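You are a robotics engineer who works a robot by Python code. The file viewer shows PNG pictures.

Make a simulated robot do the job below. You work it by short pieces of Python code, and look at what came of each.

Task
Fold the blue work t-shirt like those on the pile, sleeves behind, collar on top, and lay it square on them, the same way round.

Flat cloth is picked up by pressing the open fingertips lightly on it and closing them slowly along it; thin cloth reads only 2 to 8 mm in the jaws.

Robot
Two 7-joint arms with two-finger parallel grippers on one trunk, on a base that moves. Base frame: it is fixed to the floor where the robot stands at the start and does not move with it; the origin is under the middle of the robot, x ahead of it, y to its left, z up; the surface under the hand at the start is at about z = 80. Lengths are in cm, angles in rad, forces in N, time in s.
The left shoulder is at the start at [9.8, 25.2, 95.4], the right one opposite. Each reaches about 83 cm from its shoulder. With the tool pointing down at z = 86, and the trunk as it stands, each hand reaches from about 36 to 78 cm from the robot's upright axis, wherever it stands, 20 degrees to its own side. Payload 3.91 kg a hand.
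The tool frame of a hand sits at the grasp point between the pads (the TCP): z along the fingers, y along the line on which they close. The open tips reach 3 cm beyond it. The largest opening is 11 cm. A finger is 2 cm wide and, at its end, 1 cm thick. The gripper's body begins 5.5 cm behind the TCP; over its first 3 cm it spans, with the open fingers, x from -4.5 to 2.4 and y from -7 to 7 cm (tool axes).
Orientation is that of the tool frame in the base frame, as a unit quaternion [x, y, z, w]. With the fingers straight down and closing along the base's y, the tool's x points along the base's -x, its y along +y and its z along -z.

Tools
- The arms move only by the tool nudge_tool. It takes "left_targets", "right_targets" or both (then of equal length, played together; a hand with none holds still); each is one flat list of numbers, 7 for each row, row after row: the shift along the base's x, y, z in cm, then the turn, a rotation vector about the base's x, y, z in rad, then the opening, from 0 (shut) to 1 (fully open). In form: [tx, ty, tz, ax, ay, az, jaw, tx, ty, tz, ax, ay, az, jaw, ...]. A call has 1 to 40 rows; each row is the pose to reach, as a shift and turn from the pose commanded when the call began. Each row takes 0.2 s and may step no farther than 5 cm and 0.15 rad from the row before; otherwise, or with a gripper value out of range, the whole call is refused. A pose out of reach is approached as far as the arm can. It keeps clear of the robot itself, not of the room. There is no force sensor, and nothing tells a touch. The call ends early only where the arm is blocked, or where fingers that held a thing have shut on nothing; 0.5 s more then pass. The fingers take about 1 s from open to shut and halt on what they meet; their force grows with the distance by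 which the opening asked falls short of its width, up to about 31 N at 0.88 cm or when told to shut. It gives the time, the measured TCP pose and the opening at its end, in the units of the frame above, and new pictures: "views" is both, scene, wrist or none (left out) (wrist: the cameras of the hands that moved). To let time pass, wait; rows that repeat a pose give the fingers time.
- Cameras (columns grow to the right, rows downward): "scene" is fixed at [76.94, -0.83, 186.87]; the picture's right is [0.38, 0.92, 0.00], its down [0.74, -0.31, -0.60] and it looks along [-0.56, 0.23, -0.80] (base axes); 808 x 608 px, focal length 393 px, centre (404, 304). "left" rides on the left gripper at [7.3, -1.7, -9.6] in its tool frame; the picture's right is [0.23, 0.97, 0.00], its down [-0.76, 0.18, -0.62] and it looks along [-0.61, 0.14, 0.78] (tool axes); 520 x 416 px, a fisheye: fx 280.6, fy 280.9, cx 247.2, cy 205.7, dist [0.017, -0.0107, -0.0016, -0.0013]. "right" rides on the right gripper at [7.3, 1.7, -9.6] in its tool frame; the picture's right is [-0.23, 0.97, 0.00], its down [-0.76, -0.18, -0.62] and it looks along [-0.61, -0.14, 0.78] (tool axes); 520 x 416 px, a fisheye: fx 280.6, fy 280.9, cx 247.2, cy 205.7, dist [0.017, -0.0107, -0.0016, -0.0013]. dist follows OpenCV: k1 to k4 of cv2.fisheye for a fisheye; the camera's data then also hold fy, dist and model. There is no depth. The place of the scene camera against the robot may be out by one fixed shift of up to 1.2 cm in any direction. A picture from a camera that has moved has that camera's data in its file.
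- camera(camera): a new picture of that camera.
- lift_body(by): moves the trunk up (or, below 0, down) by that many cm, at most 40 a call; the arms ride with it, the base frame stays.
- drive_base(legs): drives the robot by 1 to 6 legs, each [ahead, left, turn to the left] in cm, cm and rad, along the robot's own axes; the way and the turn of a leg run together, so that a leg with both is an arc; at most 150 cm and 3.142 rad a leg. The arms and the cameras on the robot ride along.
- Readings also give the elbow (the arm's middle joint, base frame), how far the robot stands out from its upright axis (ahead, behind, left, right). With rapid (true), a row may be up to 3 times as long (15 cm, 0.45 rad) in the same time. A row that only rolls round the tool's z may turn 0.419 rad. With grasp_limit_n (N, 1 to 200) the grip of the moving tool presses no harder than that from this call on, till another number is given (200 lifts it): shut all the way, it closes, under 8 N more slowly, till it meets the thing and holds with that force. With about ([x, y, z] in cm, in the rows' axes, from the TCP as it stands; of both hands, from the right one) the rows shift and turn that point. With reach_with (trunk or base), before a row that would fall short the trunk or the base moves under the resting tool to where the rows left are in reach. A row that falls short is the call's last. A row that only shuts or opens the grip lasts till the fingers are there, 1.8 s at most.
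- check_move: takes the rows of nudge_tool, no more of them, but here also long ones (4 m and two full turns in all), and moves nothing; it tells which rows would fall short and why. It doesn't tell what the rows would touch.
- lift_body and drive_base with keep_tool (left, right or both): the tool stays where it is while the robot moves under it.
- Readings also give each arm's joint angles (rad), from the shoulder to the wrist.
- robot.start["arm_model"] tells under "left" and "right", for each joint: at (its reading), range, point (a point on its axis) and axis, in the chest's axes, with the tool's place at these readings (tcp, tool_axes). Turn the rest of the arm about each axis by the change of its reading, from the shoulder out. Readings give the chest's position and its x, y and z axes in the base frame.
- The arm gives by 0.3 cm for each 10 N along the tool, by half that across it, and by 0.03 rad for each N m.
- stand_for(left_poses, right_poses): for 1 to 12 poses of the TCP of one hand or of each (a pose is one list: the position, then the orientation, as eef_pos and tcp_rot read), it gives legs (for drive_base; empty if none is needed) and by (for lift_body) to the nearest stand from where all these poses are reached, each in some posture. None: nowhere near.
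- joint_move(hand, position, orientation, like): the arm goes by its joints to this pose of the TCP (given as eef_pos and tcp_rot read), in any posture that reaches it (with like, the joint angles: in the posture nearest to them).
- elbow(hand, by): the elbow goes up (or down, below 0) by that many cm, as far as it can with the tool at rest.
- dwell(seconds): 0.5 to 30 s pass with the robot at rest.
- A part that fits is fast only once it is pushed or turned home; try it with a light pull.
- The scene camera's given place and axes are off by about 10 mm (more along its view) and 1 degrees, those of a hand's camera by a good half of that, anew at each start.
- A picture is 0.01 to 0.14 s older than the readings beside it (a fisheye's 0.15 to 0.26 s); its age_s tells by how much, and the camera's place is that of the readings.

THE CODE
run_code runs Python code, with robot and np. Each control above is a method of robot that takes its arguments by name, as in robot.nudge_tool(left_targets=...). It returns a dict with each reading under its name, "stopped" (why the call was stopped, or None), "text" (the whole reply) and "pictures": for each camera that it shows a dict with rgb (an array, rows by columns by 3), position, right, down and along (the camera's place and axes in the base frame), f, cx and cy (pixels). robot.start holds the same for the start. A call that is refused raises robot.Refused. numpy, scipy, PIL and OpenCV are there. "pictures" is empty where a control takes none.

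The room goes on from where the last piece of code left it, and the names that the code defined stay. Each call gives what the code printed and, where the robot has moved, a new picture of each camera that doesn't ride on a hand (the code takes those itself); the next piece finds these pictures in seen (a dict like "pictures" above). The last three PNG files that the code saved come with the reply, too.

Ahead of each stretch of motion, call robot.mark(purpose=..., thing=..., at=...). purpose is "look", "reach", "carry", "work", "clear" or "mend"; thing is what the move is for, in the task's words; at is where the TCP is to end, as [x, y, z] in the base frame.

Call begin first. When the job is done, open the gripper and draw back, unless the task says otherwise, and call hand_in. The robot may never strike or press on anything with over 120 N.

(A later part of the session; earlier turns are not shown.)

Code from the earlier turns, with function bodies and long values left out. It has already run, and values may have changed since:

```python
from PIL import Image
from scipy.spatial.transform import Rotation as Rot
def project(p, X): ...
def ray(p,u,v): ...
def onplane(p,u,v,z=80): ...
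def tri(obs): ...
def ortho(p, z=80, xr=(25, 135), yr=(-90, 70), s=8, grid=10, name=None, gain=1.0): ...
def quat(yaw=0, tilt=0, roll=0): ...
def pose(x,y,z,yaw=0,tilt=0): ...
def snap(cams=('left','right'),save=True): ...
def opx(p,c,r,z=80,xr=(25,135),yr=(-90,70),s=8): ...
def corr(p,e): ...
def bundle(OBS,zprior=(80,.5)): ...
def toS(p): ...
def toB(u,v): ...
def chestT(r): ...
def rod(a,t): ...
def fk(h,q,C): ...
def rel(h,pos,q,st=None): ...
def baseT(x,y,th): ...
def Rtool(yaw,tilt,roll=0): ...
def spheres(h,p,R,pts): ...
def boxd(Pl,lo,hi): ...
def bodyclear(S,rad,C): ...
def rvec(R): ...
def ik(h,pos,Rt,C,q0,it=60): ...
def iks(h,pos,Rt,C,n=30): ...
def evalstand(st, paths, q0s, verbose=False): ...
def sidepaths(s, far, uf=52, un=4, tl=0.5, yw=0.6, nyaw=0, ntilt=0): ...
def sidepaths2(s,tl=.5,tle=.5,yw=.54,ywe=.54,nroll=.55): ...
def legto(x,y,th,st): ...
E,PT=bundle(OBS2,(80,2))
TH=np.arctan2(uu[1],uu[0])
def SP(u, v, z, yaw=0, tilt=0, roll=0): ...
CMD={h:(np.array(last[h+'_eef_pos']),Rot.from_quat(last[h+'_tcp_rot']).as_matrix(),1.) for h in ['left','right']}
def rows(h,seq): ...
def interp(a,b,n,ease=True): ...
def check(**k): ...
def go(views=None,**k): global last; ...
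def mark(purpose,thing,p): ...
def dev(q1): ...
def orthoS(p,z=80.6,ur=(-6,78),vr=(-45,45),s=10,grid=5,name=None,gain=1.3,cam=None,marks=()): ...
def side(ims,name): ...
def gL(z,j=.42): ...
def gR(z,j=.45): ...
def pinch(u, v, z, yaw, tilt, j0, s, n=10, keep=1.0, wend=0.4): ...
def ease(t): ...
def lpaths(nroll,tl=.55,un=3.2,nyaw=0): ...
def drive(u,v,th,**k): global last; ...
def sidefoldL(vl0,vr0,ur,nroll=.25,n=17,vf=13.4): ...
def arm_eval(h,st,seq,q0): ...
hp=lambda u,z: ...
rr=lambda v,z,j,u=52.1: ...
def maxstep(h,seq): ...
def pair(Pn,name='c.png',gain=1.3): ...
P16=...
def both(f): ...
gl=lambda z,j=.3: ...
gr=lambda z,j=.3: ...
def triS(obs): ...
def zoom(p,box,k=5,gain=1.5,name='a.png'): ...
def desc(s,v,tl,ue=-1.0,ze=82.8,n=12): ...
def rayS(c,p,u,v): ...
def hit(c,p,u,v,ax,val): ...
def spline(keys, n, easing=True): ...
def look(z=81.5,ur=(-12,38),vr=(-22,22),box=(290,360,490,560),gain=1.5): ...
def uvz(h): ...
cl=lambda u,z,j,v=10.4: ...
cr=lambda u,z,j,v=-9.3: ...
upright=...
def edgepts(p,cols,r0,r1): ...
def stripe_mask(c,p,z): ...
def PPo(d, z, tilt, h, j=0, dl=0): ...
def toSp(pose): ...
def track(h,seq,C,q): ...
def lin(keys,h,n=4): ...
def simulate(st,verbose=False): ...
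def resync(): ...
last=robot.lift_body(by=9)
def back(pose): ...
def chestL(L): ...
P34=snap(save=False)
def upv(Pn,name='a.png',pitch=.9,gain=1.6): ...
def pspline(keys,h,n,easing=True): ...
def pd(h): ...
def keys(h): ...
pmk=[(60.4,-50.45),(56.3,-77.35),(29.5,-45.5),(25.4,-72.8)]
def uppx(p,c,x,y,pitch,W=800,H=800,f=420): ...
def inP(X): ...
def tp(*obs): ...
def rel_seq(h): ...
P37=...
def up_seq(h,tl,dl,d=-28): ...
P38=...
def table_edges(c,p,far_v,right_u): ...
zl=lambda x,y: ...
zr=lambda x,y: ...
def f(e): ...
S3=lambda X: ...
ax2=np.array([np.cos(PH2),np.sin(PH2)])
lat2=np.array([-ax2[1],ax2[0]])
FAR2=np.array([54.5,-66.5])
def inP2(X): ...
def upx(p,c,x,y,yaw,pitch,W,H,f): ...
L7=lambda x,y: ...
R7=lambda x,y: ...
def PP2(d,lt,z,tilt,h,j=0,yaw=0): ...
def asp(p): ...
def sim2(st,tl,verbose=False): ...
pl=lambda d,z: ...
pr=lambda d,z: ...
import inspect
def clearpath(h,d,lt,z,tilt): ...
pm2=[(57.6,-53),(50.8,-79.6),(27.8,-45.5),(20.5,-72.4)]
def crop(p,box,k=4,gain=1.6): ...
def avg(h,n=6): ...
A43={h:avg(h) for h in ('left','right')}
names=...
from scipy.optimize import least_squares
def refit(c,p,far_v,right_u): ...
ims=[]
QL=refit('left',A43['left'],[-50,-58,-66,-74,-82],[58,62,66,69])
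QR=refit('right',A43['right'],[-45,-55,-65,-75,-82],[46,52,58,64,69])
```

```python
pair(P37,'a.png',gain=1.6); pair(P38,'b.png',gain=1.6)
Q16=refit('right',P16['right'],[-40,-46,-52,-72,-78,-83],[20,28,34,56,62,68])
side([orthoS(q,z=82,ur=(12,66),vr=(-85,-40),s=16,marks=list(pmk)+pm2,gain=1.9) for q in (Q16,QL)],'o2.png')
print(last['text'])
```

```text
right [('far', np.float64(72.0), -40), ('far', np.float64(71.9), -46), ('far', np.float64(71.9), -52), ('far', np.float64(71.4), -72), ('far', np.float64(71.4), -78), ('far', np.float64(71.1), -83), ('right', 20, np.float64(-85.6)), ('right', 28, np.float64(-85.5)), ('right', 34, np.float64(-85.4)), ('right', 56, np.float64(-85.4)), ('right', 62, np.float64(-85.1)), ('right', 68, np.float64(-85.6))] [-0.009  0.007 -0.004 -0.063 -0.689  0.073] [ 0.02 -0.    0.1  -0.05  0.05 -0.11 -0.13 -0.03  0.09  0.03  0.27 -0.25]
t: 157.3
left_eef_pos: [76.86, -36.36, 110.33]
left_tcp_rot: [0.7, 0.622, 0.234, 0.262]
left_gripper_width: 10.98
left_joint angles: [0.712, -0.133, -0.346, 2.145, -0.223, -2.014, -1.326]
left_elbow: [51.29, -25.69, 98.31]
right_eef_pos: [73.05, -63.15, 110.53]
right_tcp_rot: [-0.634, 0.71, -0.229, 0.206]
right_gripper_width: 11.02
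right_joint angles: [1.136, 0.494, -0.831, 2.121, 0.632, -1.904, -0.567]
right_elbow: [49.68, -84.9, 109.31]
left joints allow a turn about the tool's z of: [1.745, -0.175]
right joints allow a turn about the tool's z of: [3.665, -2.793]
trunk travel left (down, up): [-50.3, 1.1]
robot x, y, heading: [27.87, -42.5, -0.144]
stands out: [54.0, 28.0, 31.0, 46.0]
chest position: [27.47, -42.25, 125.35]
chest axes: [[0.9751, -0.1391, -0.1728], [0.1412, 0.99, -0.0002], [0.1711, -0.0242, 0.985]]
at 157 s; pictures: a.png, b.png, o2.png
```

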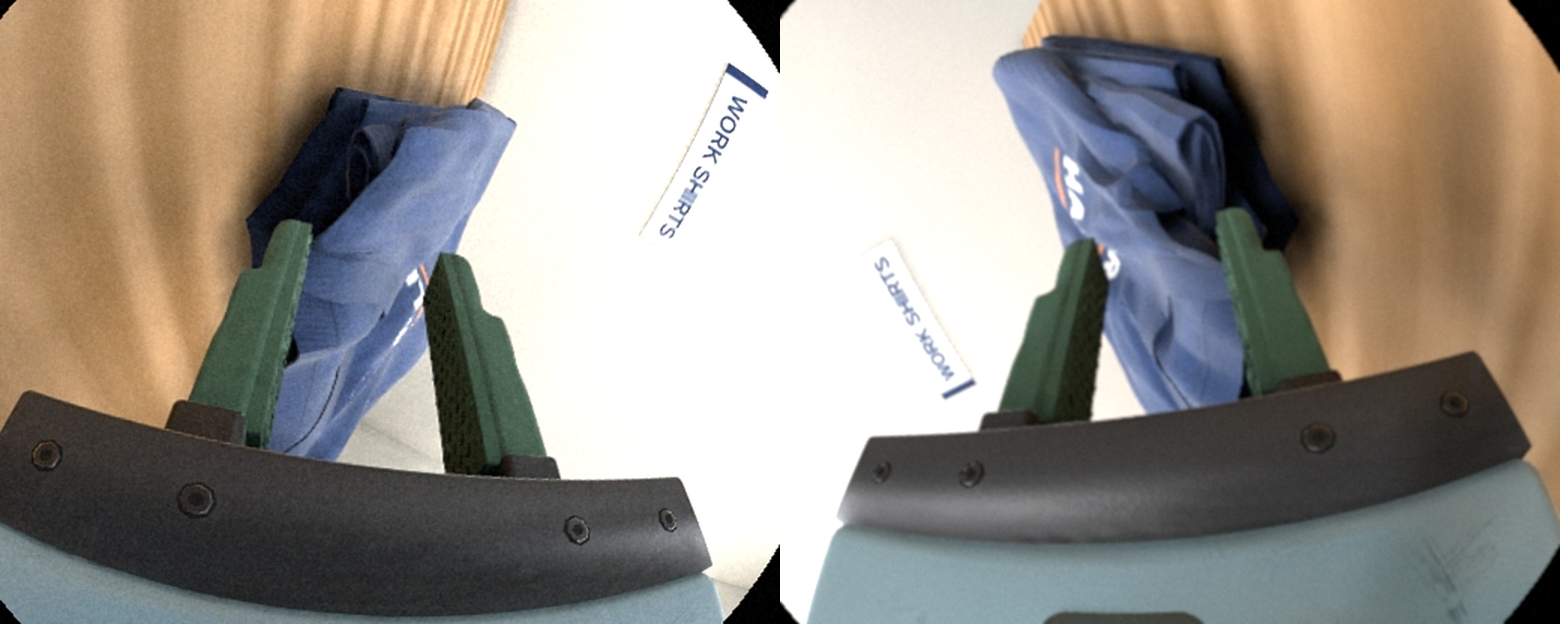

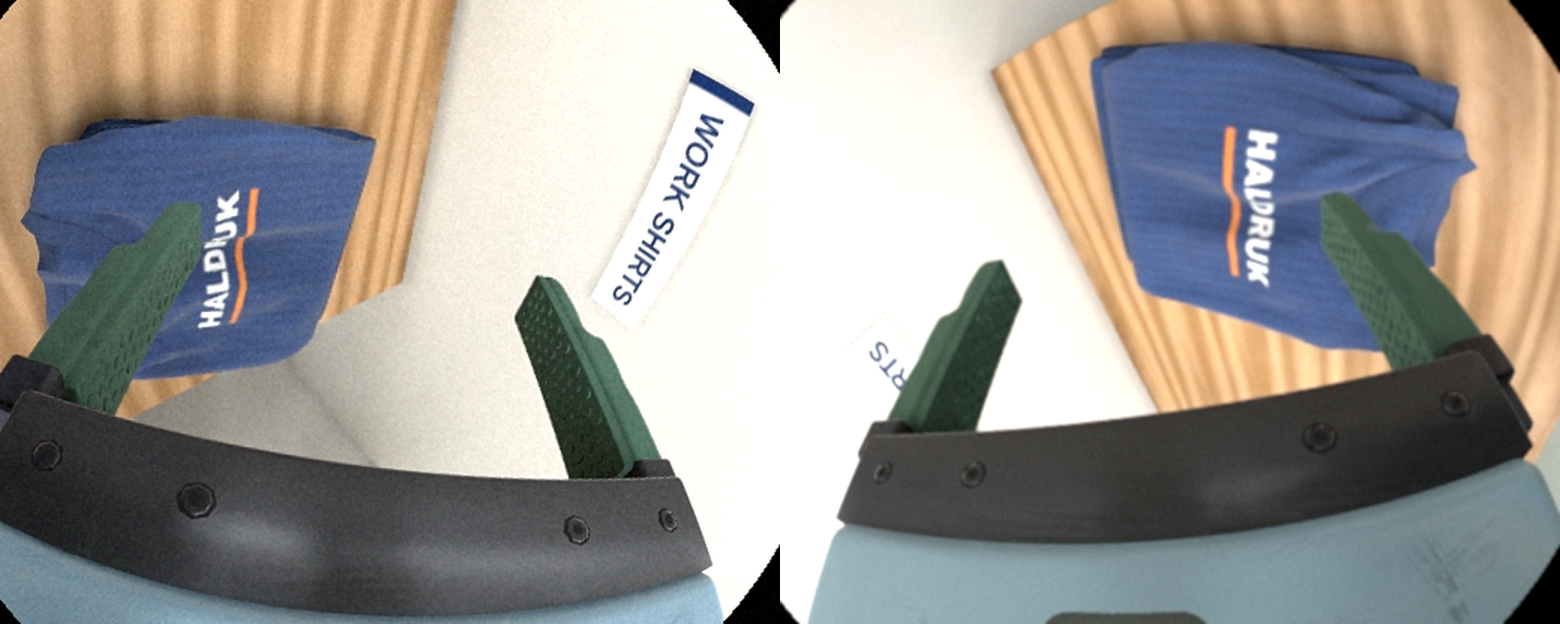

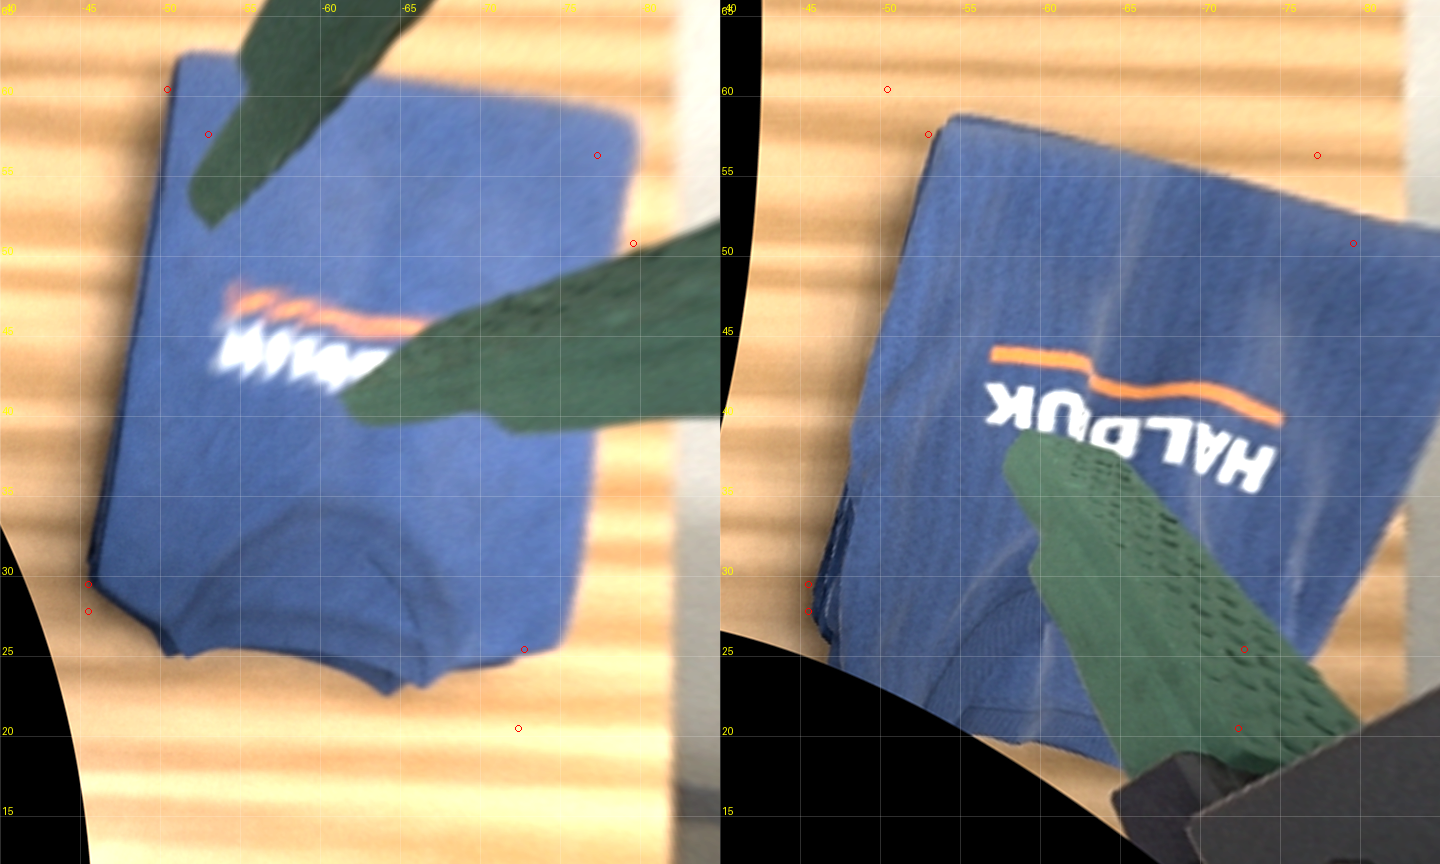

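```python
def poseq(P_): return [float(a) for a in np.r_[P_[0],Rot.from_matrix(P_[1]).as_quat()]]
for tilt in (0.6,0.75,0.85):
    a=CMD['right']; b=PP2(-40,-4.5,88,tilt,'right',0); c=PP2(-38.5,-4.5,81.8,tilt,'right',0); e=PP2(-31,-4.5,81.8,tilt,'right',0)
    S=interp(a,b,8)+interp(b,c,3)+interp(c,e,4)
    print(tilt,maxstep('right',S)); check(right=S)
    print(robot.stand_for(right_poses=[poseq(x) for x in (b,c,e)])['text'])
print(toS(last['robot x, y, heading']),last['robot x, y, heading'][2]-TH)
```

```text
0.6 (np.float64(4.41), np.float64(0.003))
every row is in reach
legs: []
by: 0.0
0.75 (np.float64(4.48), np.float64(0.021))
every row is in reach
legs: []
by: 0.0
0.85 (np.float64(4.52), np.float64(0.036))
every row is in reach
legs: []
by: 0.0
[-13.57365721 -46.02803874] -0.27484967288923123
at 157 s; pictures: scene
```

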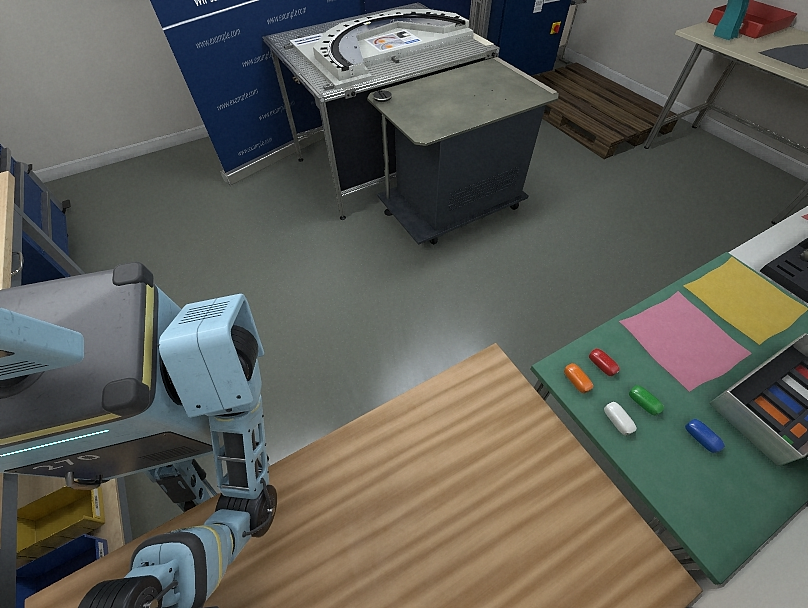

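```python
TL=0.8
pp=lambda d,z,lt=-4.5: PP2(d,lt,z,TL,'right',0)
a=CMD['right']; b=pp(-41,89)
S=interp(a,b,8)
S=[(p+[0,0,2.0*np.sin(np.pi*(i+1)/8)],R,max(0,1-(i+1)/6)) for i,(p,R,j) in enumerate(S)]
print(maxstep('right',S)); 
mark('mend','pile of shirts',pp(-38.5,81.8)[0])
r=go(right=S)
P44={h:avg(h,4) for h in ('left','right')}; pair(P44,'c.png',gain=1.7)
orthoS(P44['right'],cam='right',z=85,ur=(8,50),vr=(-85,-38),s=20,marks=pm2+[tuple(FAR2-35.3*ax2+l*lat2) for l in (-7,-4.5,0,7)],gain=1.9,name='o.png')
```

```text
(np.float64(4.6), np.float64(0.028))
right tip uvz [ 13.52 -60.94  89.1 ] err [-0.12 -0.    0.09] rot err [-0.001 -0.003 -0.001] w 0.0 q [0.784, 0.475, -1.623, 2.361, -0.225, -1.869, -0.045] elb [41.51, -82.38, 99.59]
t 159.5 chest [27.39, -42.26, 125.38]
at 159 s; pictures: scene, c.png, o.png
```

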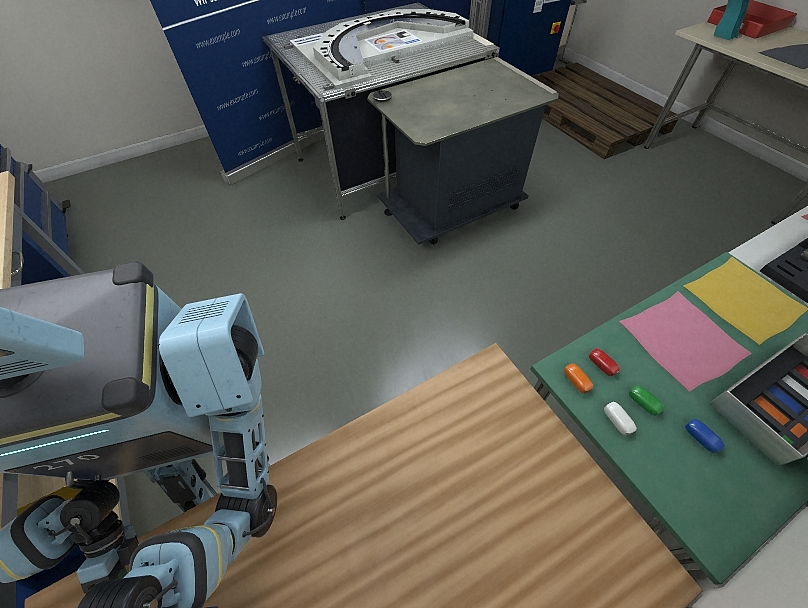

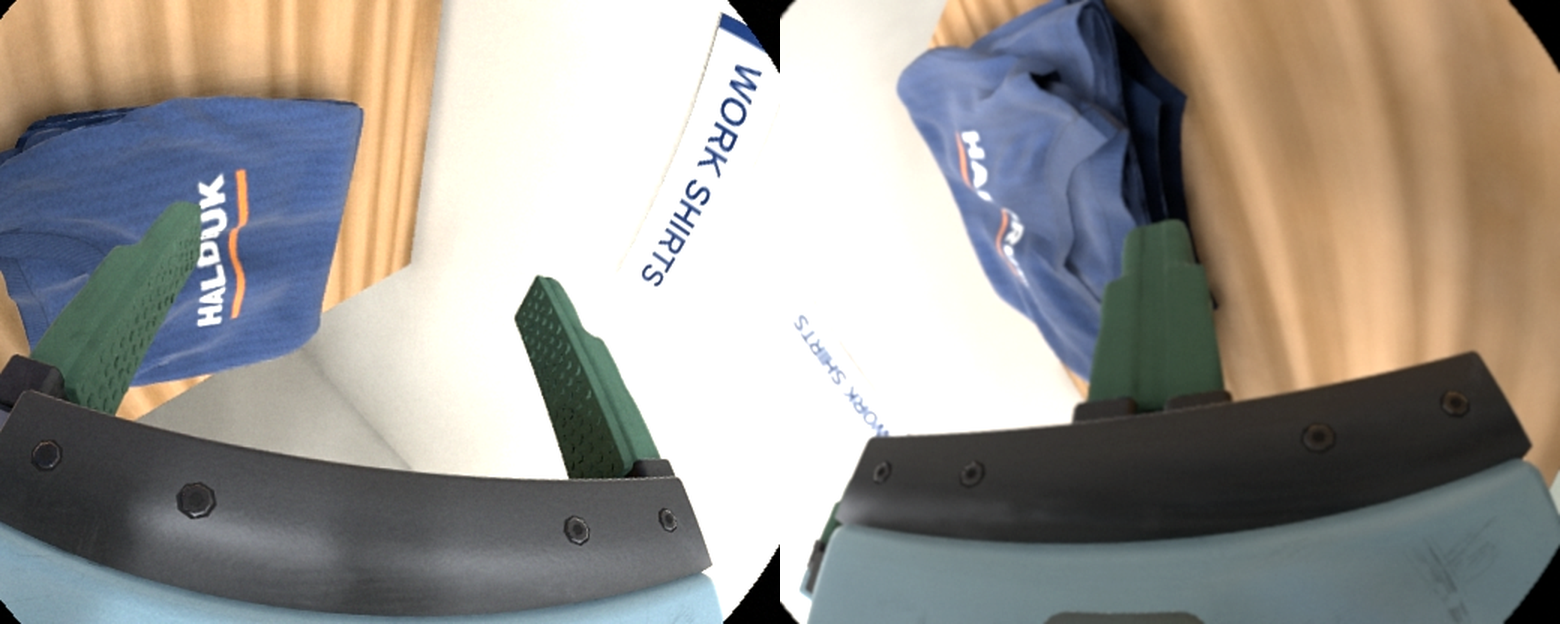

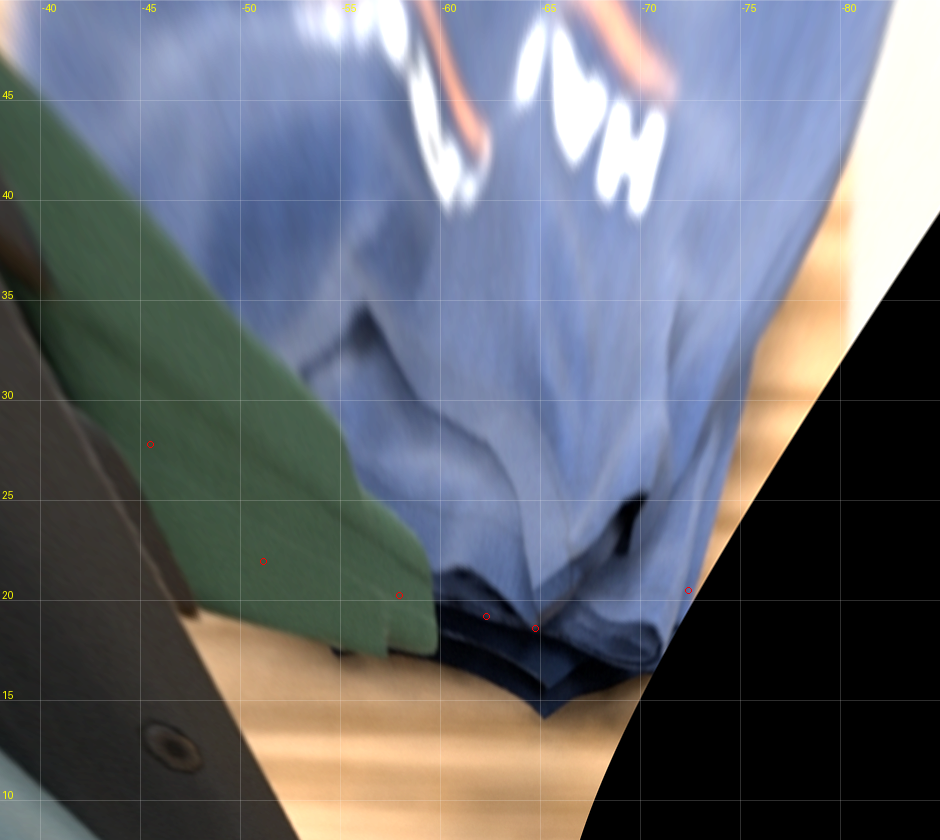

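```python
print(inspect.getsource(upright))
p=P44['right']
im=Image.fromarray((255*(p['rgb']/255.)**0.6).astype(np.uint8)).crop((50,0,330,280)).rotate(-90).resize((1120,1120),Image.LANCZOS); im.save('a.png')
print(toS(np.array(last['right_elbow'])), last['right_elbow'])
```

```text
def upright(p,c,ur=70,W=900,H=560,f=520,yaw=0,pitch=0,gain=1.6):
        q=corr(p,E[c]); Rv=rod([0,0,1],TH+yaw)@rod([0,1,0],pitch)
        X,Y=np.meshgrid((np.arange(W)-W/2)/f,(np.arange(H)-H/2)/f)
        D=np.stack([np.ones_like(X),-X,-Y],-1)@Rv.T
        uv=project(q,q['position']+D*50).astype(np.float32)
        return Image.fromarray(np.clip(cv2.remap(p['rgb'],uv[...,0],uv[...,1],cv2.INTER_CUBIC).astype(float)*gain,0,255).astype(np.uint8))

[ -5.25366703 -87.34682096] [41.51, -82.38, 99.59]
at 159 s; pictures: a.png
```

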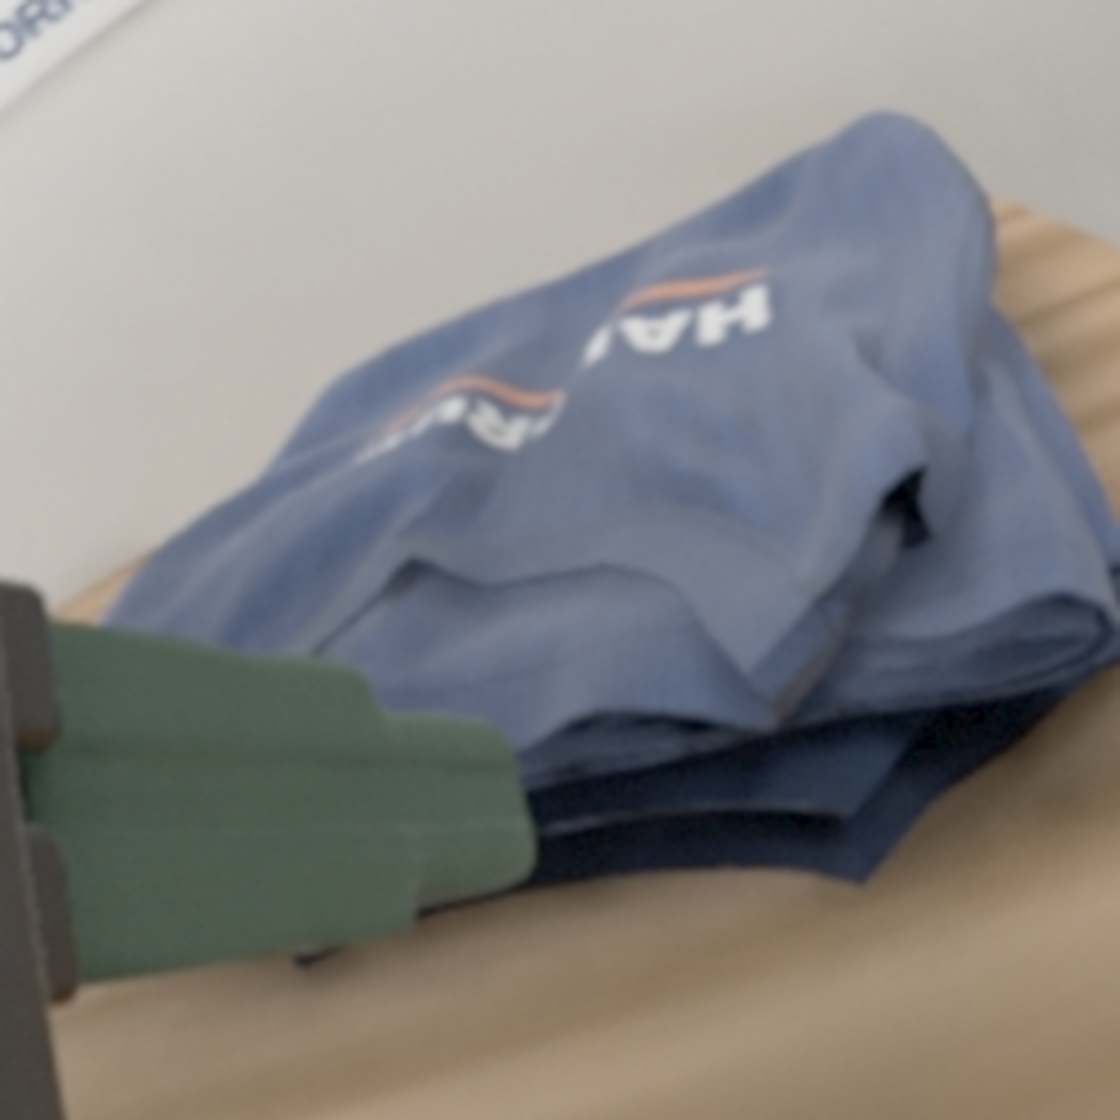

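```python
mark('mend','pile of shirts',pp(-33.5,81.9)[0])
r=robot.elbow(hand='right',by=6); last=r; print(r['stopped'],r['right_elbow'],r['right_eef_pos'])
CMD['right']=(np.array(r['right_eef_pos']),Rot.from_quat(r['right_tcp_rot']).as_matrix(),0.0) if np.linalg.norm(np.array(r['right_eef_pos'])-CMD['right'][0])>0.3 else CMD['right']
S=[pp(-40.6,86.8),pp(-40,84.3),pp(-39.2,82.6),pp(-38.2,81.95),pp(-37.2,81.9),pp(-36.3,81.9),pp(-35.5,81.9),pp(-34.8,81.9),pp(-34.1,81.9),pp(-33.5,81.9)]
print(maxstep('right',S))
c=robot.check_move(right_targets=rows('right',S)); print(c['text'])
if 'every row' in c['text'] and r['right_elbow'][2]>102:
    r=go(right=S)
    P45={h:avg(h,4) for h in ('left','right')}; pair(P45,'c.png',gain=1.7)
    side([orthoS(Pn_['left'],cam='left',z=83,ur=(14,72),vr=(-90,-40),s=14,marks=list(pmk)+pm2,gain=1.8) for Pn_ in (P44,P45)],'o.png')
```

```text
None [49.11, -81.7, 105.9] [54.55, -53.54, 91.12]
(np.float64(2.57), np.float64(0.0))
every row is in reach
right tip uvz [ 20.61 -62.61  82.22] err [-0.31  0.11  0.32] rot err [ 0.     0.001 -0.   ] w 0.0 q [1.145, 0.429, -1.937, 2.046, 0.01, -1.566, 0.312] elb [49.3, -82.21, 106.49]
t 163.0 chest [27.3, -42.24, 125.41]
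at 163 s; pictures: scene, c.png, o.png
```

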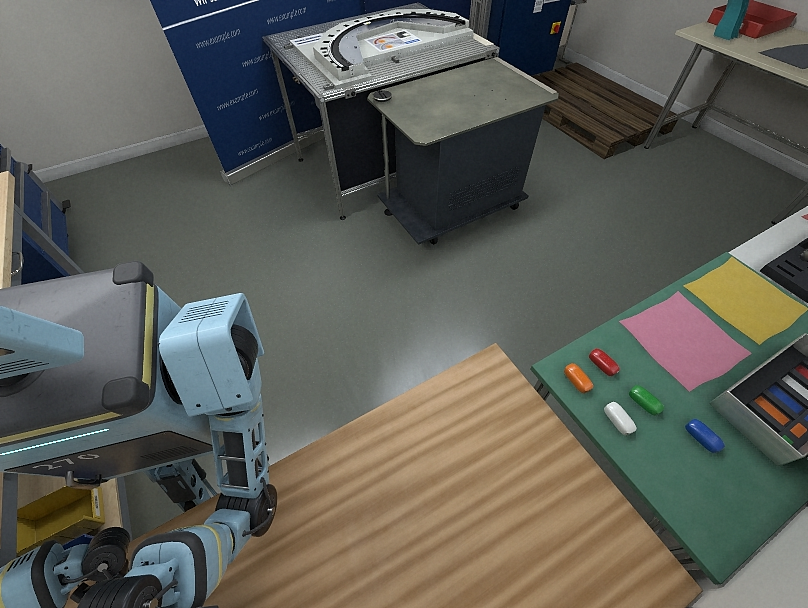

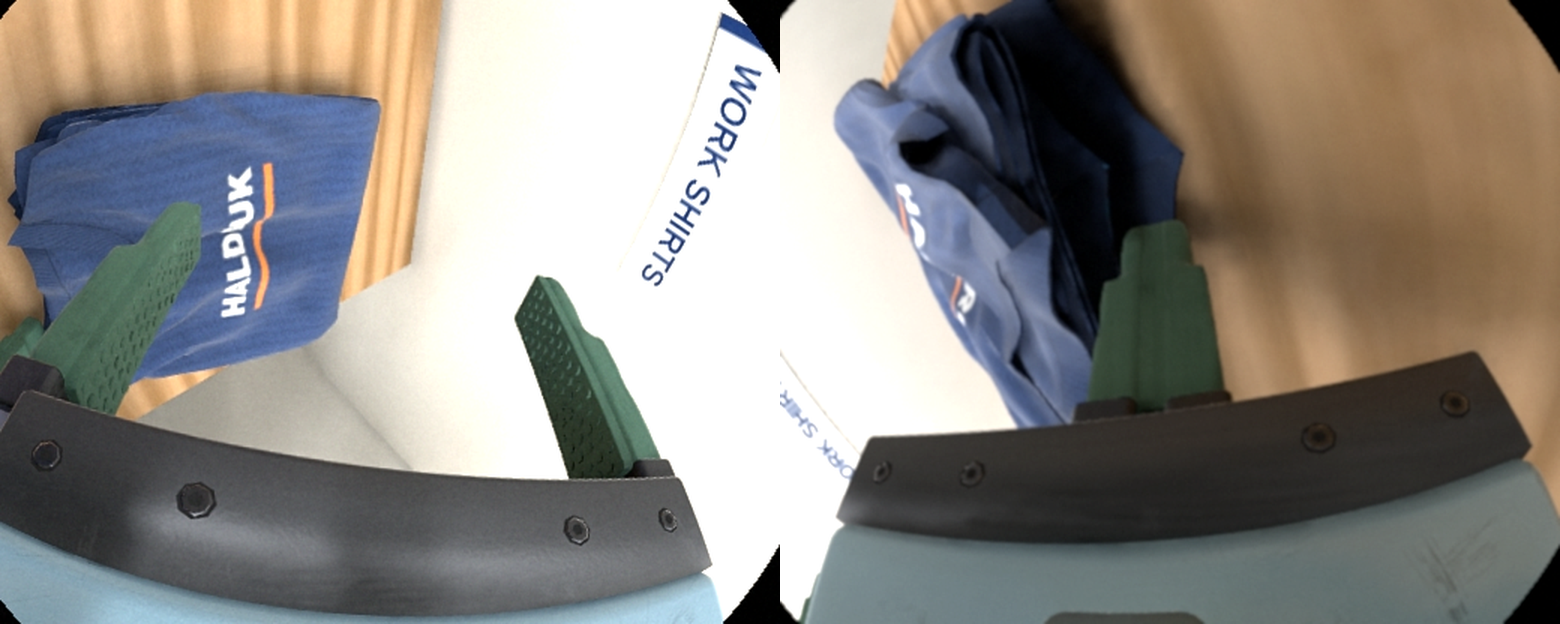

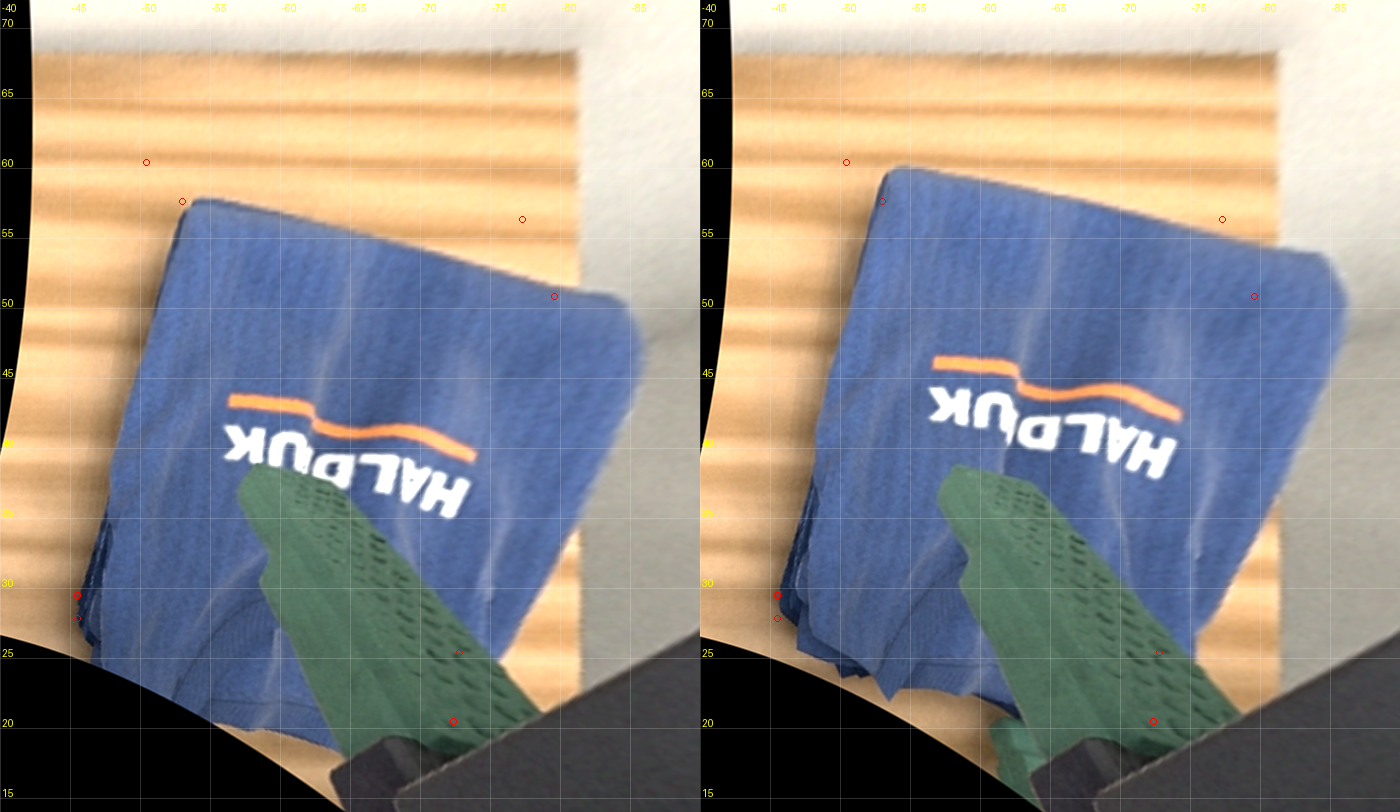

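```python
S1=[pp(-33.0,81.9),pp(-32.5,81.9)]
S2=[pp(-33.8,82.0),pp(-36.3,82.8),pp(-38.3,85.3),pp(-39,89),pp(-38.5,93)]
end=PP2(-25,-12,108,0.62,'right',1.0)
S2+=interp(S2[-1],end,6)
print(maxstep('right',S1+S2)); c=robot.check_move(right_targets=rows('right',S1+S2)); print(c['text'])
if 'every row' in c['text']:
    mark('mend','pile of shirts',S1[-1][0]); go(right=S1)
    mark('clear','pile of shirts',end[0]); go(right=S2)
    P46={h:avg(h,6) for h in ('left','right')}; pair(P46,'c.png',gain=1.5)
    QL2=refit('left',P46['left'],[-50,-58,-66,-74,-82],[62,65,67,69])
    QR2=refit('right',P46['right'],[-45,-55,-65,-75,-82],[46,52,58,64,69])
    side([orthoS(q,z=84.2,ur=(12,72),vr=(-90,-38),s=14,marks=list(pmk),gain=1.8) for q in (QL2,QR2)],'o.png')
```

```text
(np.float64(4.59), np.float64(0.038))
every row is in reach
right tip uvz [ 21.48 -62.76  82.4 ] err [-0.42  0.18  0.5 ] rot err [0.002 0.001 0.004] w 0.0 q [1.155, 0.431, -1.925, 2.032, 0.024, -1.543, 0.3] elb [49.52, -82.3, 106.78]
t 164.0 chest [27.22, -42.23, 125.38]
right tip uvz [ 27.3  -72.01 108.04] err [-0.04  0.07  0.05] rot err [0.005 0.002 0.001] w 10.98 q [1.548, 0.705, -1.326, 2.222, 0.908, -1.655, -0.188] elb [49.6, -90.4, 120.61]
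t 167.2 chest [27.37, -42.24, 125.39]
left [('far', np.float64(71.5), -50), ('far', np.float64(71.4), -58), ('far', np.float64(71.4), -66), ('far', np.float64(71.2), -74), ('far', np.float64(71.2), -82), ('right', 62, np.float64(-84.9)), ('right', 65, np.float64(-85.0)), ('right', 67, np.float64(-84.9)), ('right', 69, np.float64(-85.0))] [ 0.     0.003 -0.003  0.035 -0.001 -0.002] [ 0.04 -0.03  0.02 -0.05  0.01  0.05 -0.07  0.07 -0.05]
right [('far', np.float64(73.2), -45), ('far', np.float64(73.1), -55), ('far', np.float64(73.0), -65), ('far', np.float64(72.9), -75), ('far', np.float64(72.8), -82), ('right', 46, np.float64(-85.6)), ('right', 52, np.float64(-85.8)), ('right', 58, np.float64(-85.8)), ('right', 64, np.float64(-85.9)), ('right', 69, np.float64(-86.0))] [-0.003  0.014 -0.003  0.149  0.056  0.085] [ 0.01  0.01  0.01  0.01 -0.03  0.01 -0.03  0.05  0.01 -0.05]
at 167 s; pictures: scene, c.png, o.png
```

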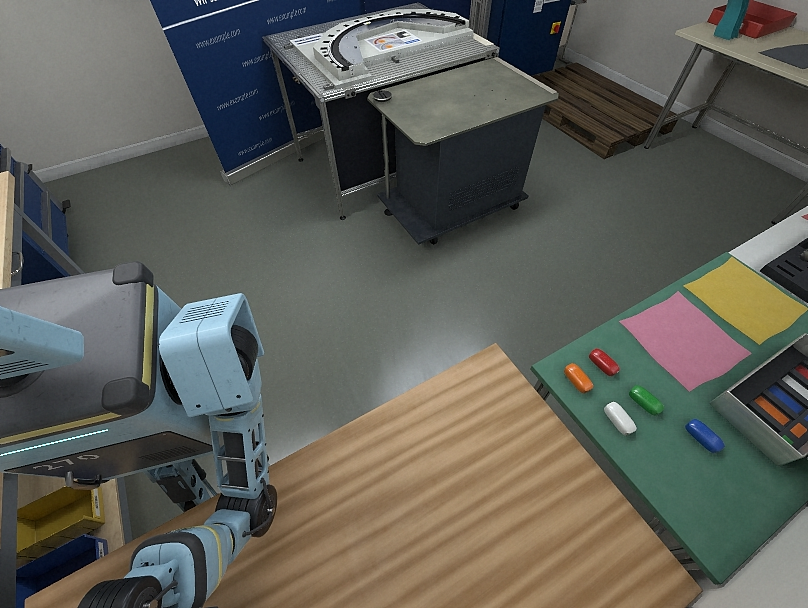

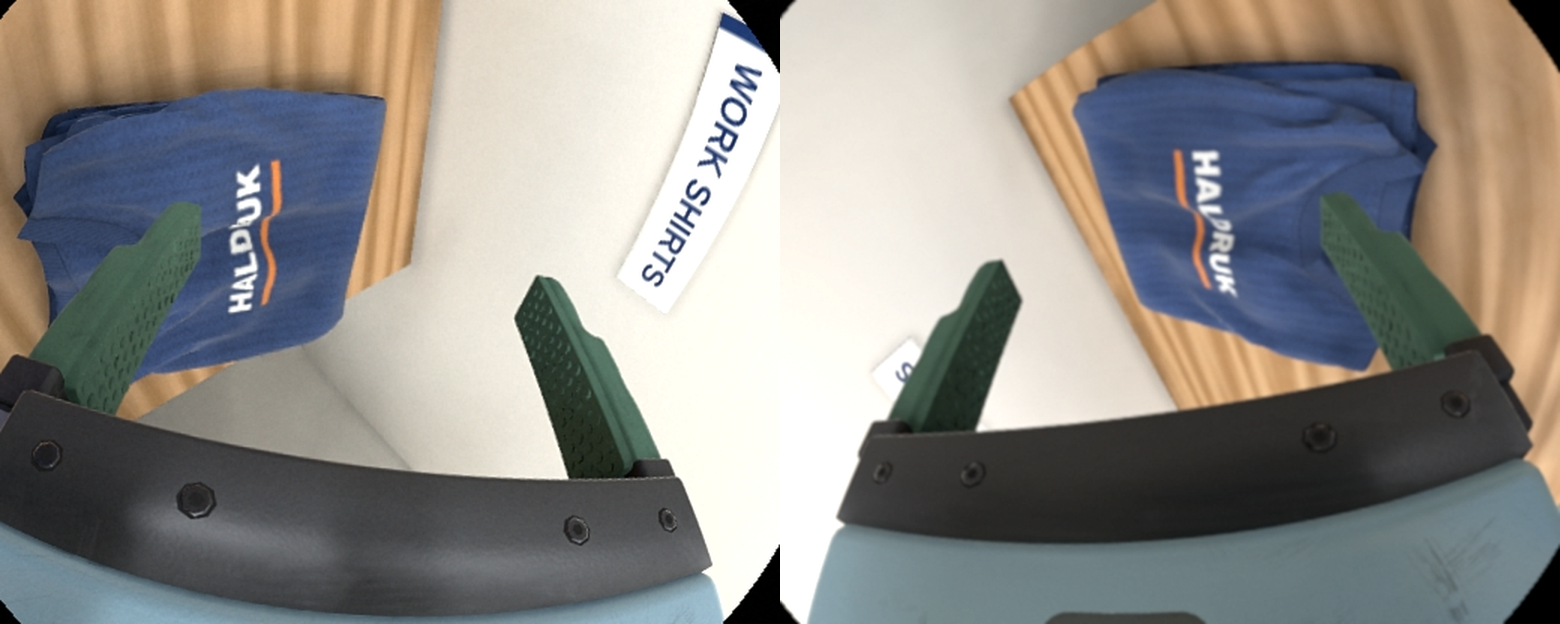

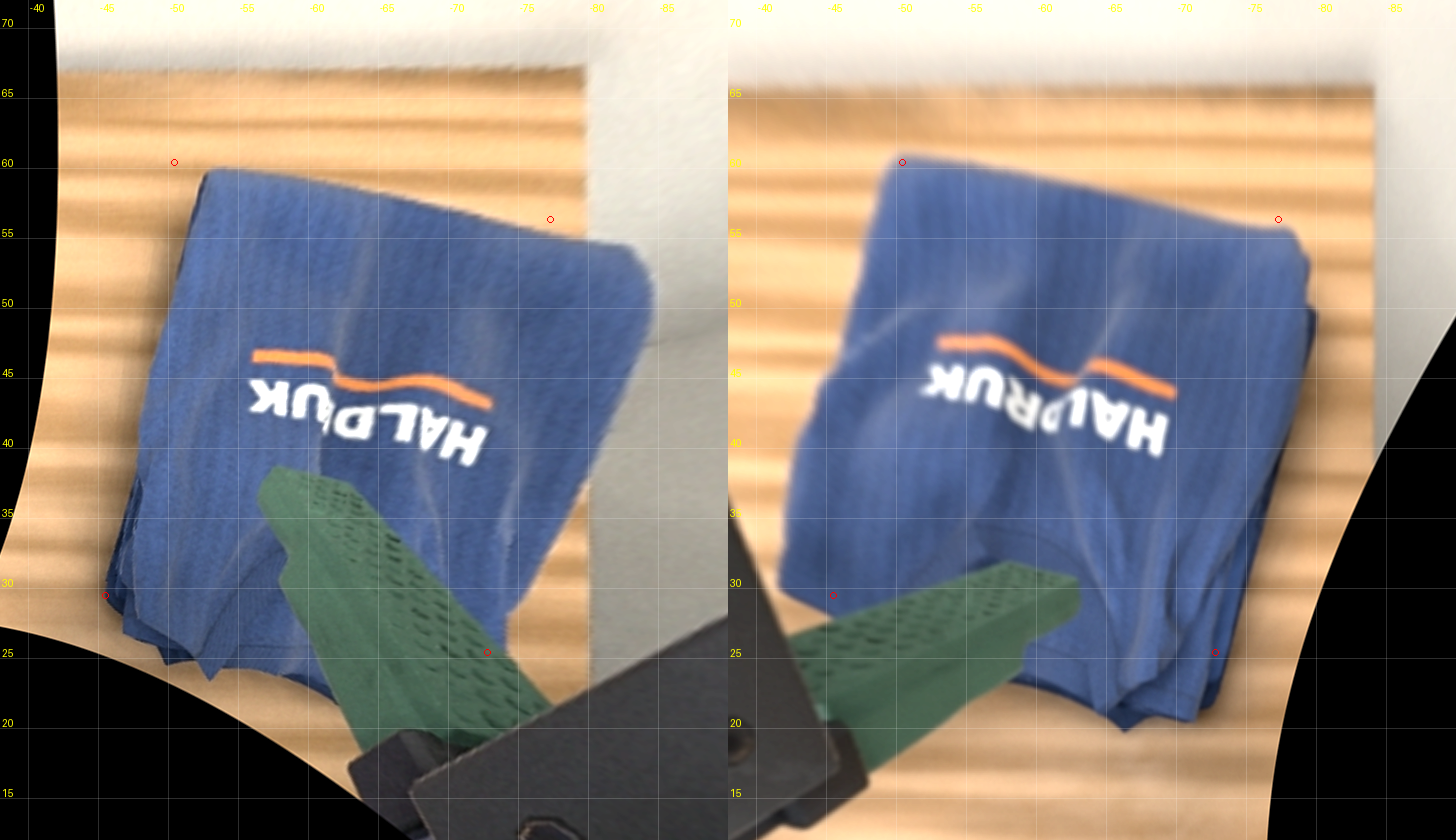

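```python
def cropg(p,box,k=5,g=0.65):
    im=Image.fromarray((255*(p['rgb']/255.)**g).astype(np.uint8)).crop(box)
    return im.resize((im.width*k,im.height*k),Image.LANCZOS)
cropg(P46['left'],(0,40,280,270)).save('a.png')
cropg(P46['right'],(180,25,460,260)).save('b.png')
side([orthoS(q,z=82,ur=(12,72),vr=(-90,-38),s=14,marks=list(pmk),gain=2.2) for q in (QL2,QR2)],'o.png')
```

```text
at 167 s; pictures: a.png, b.png, o.png
```

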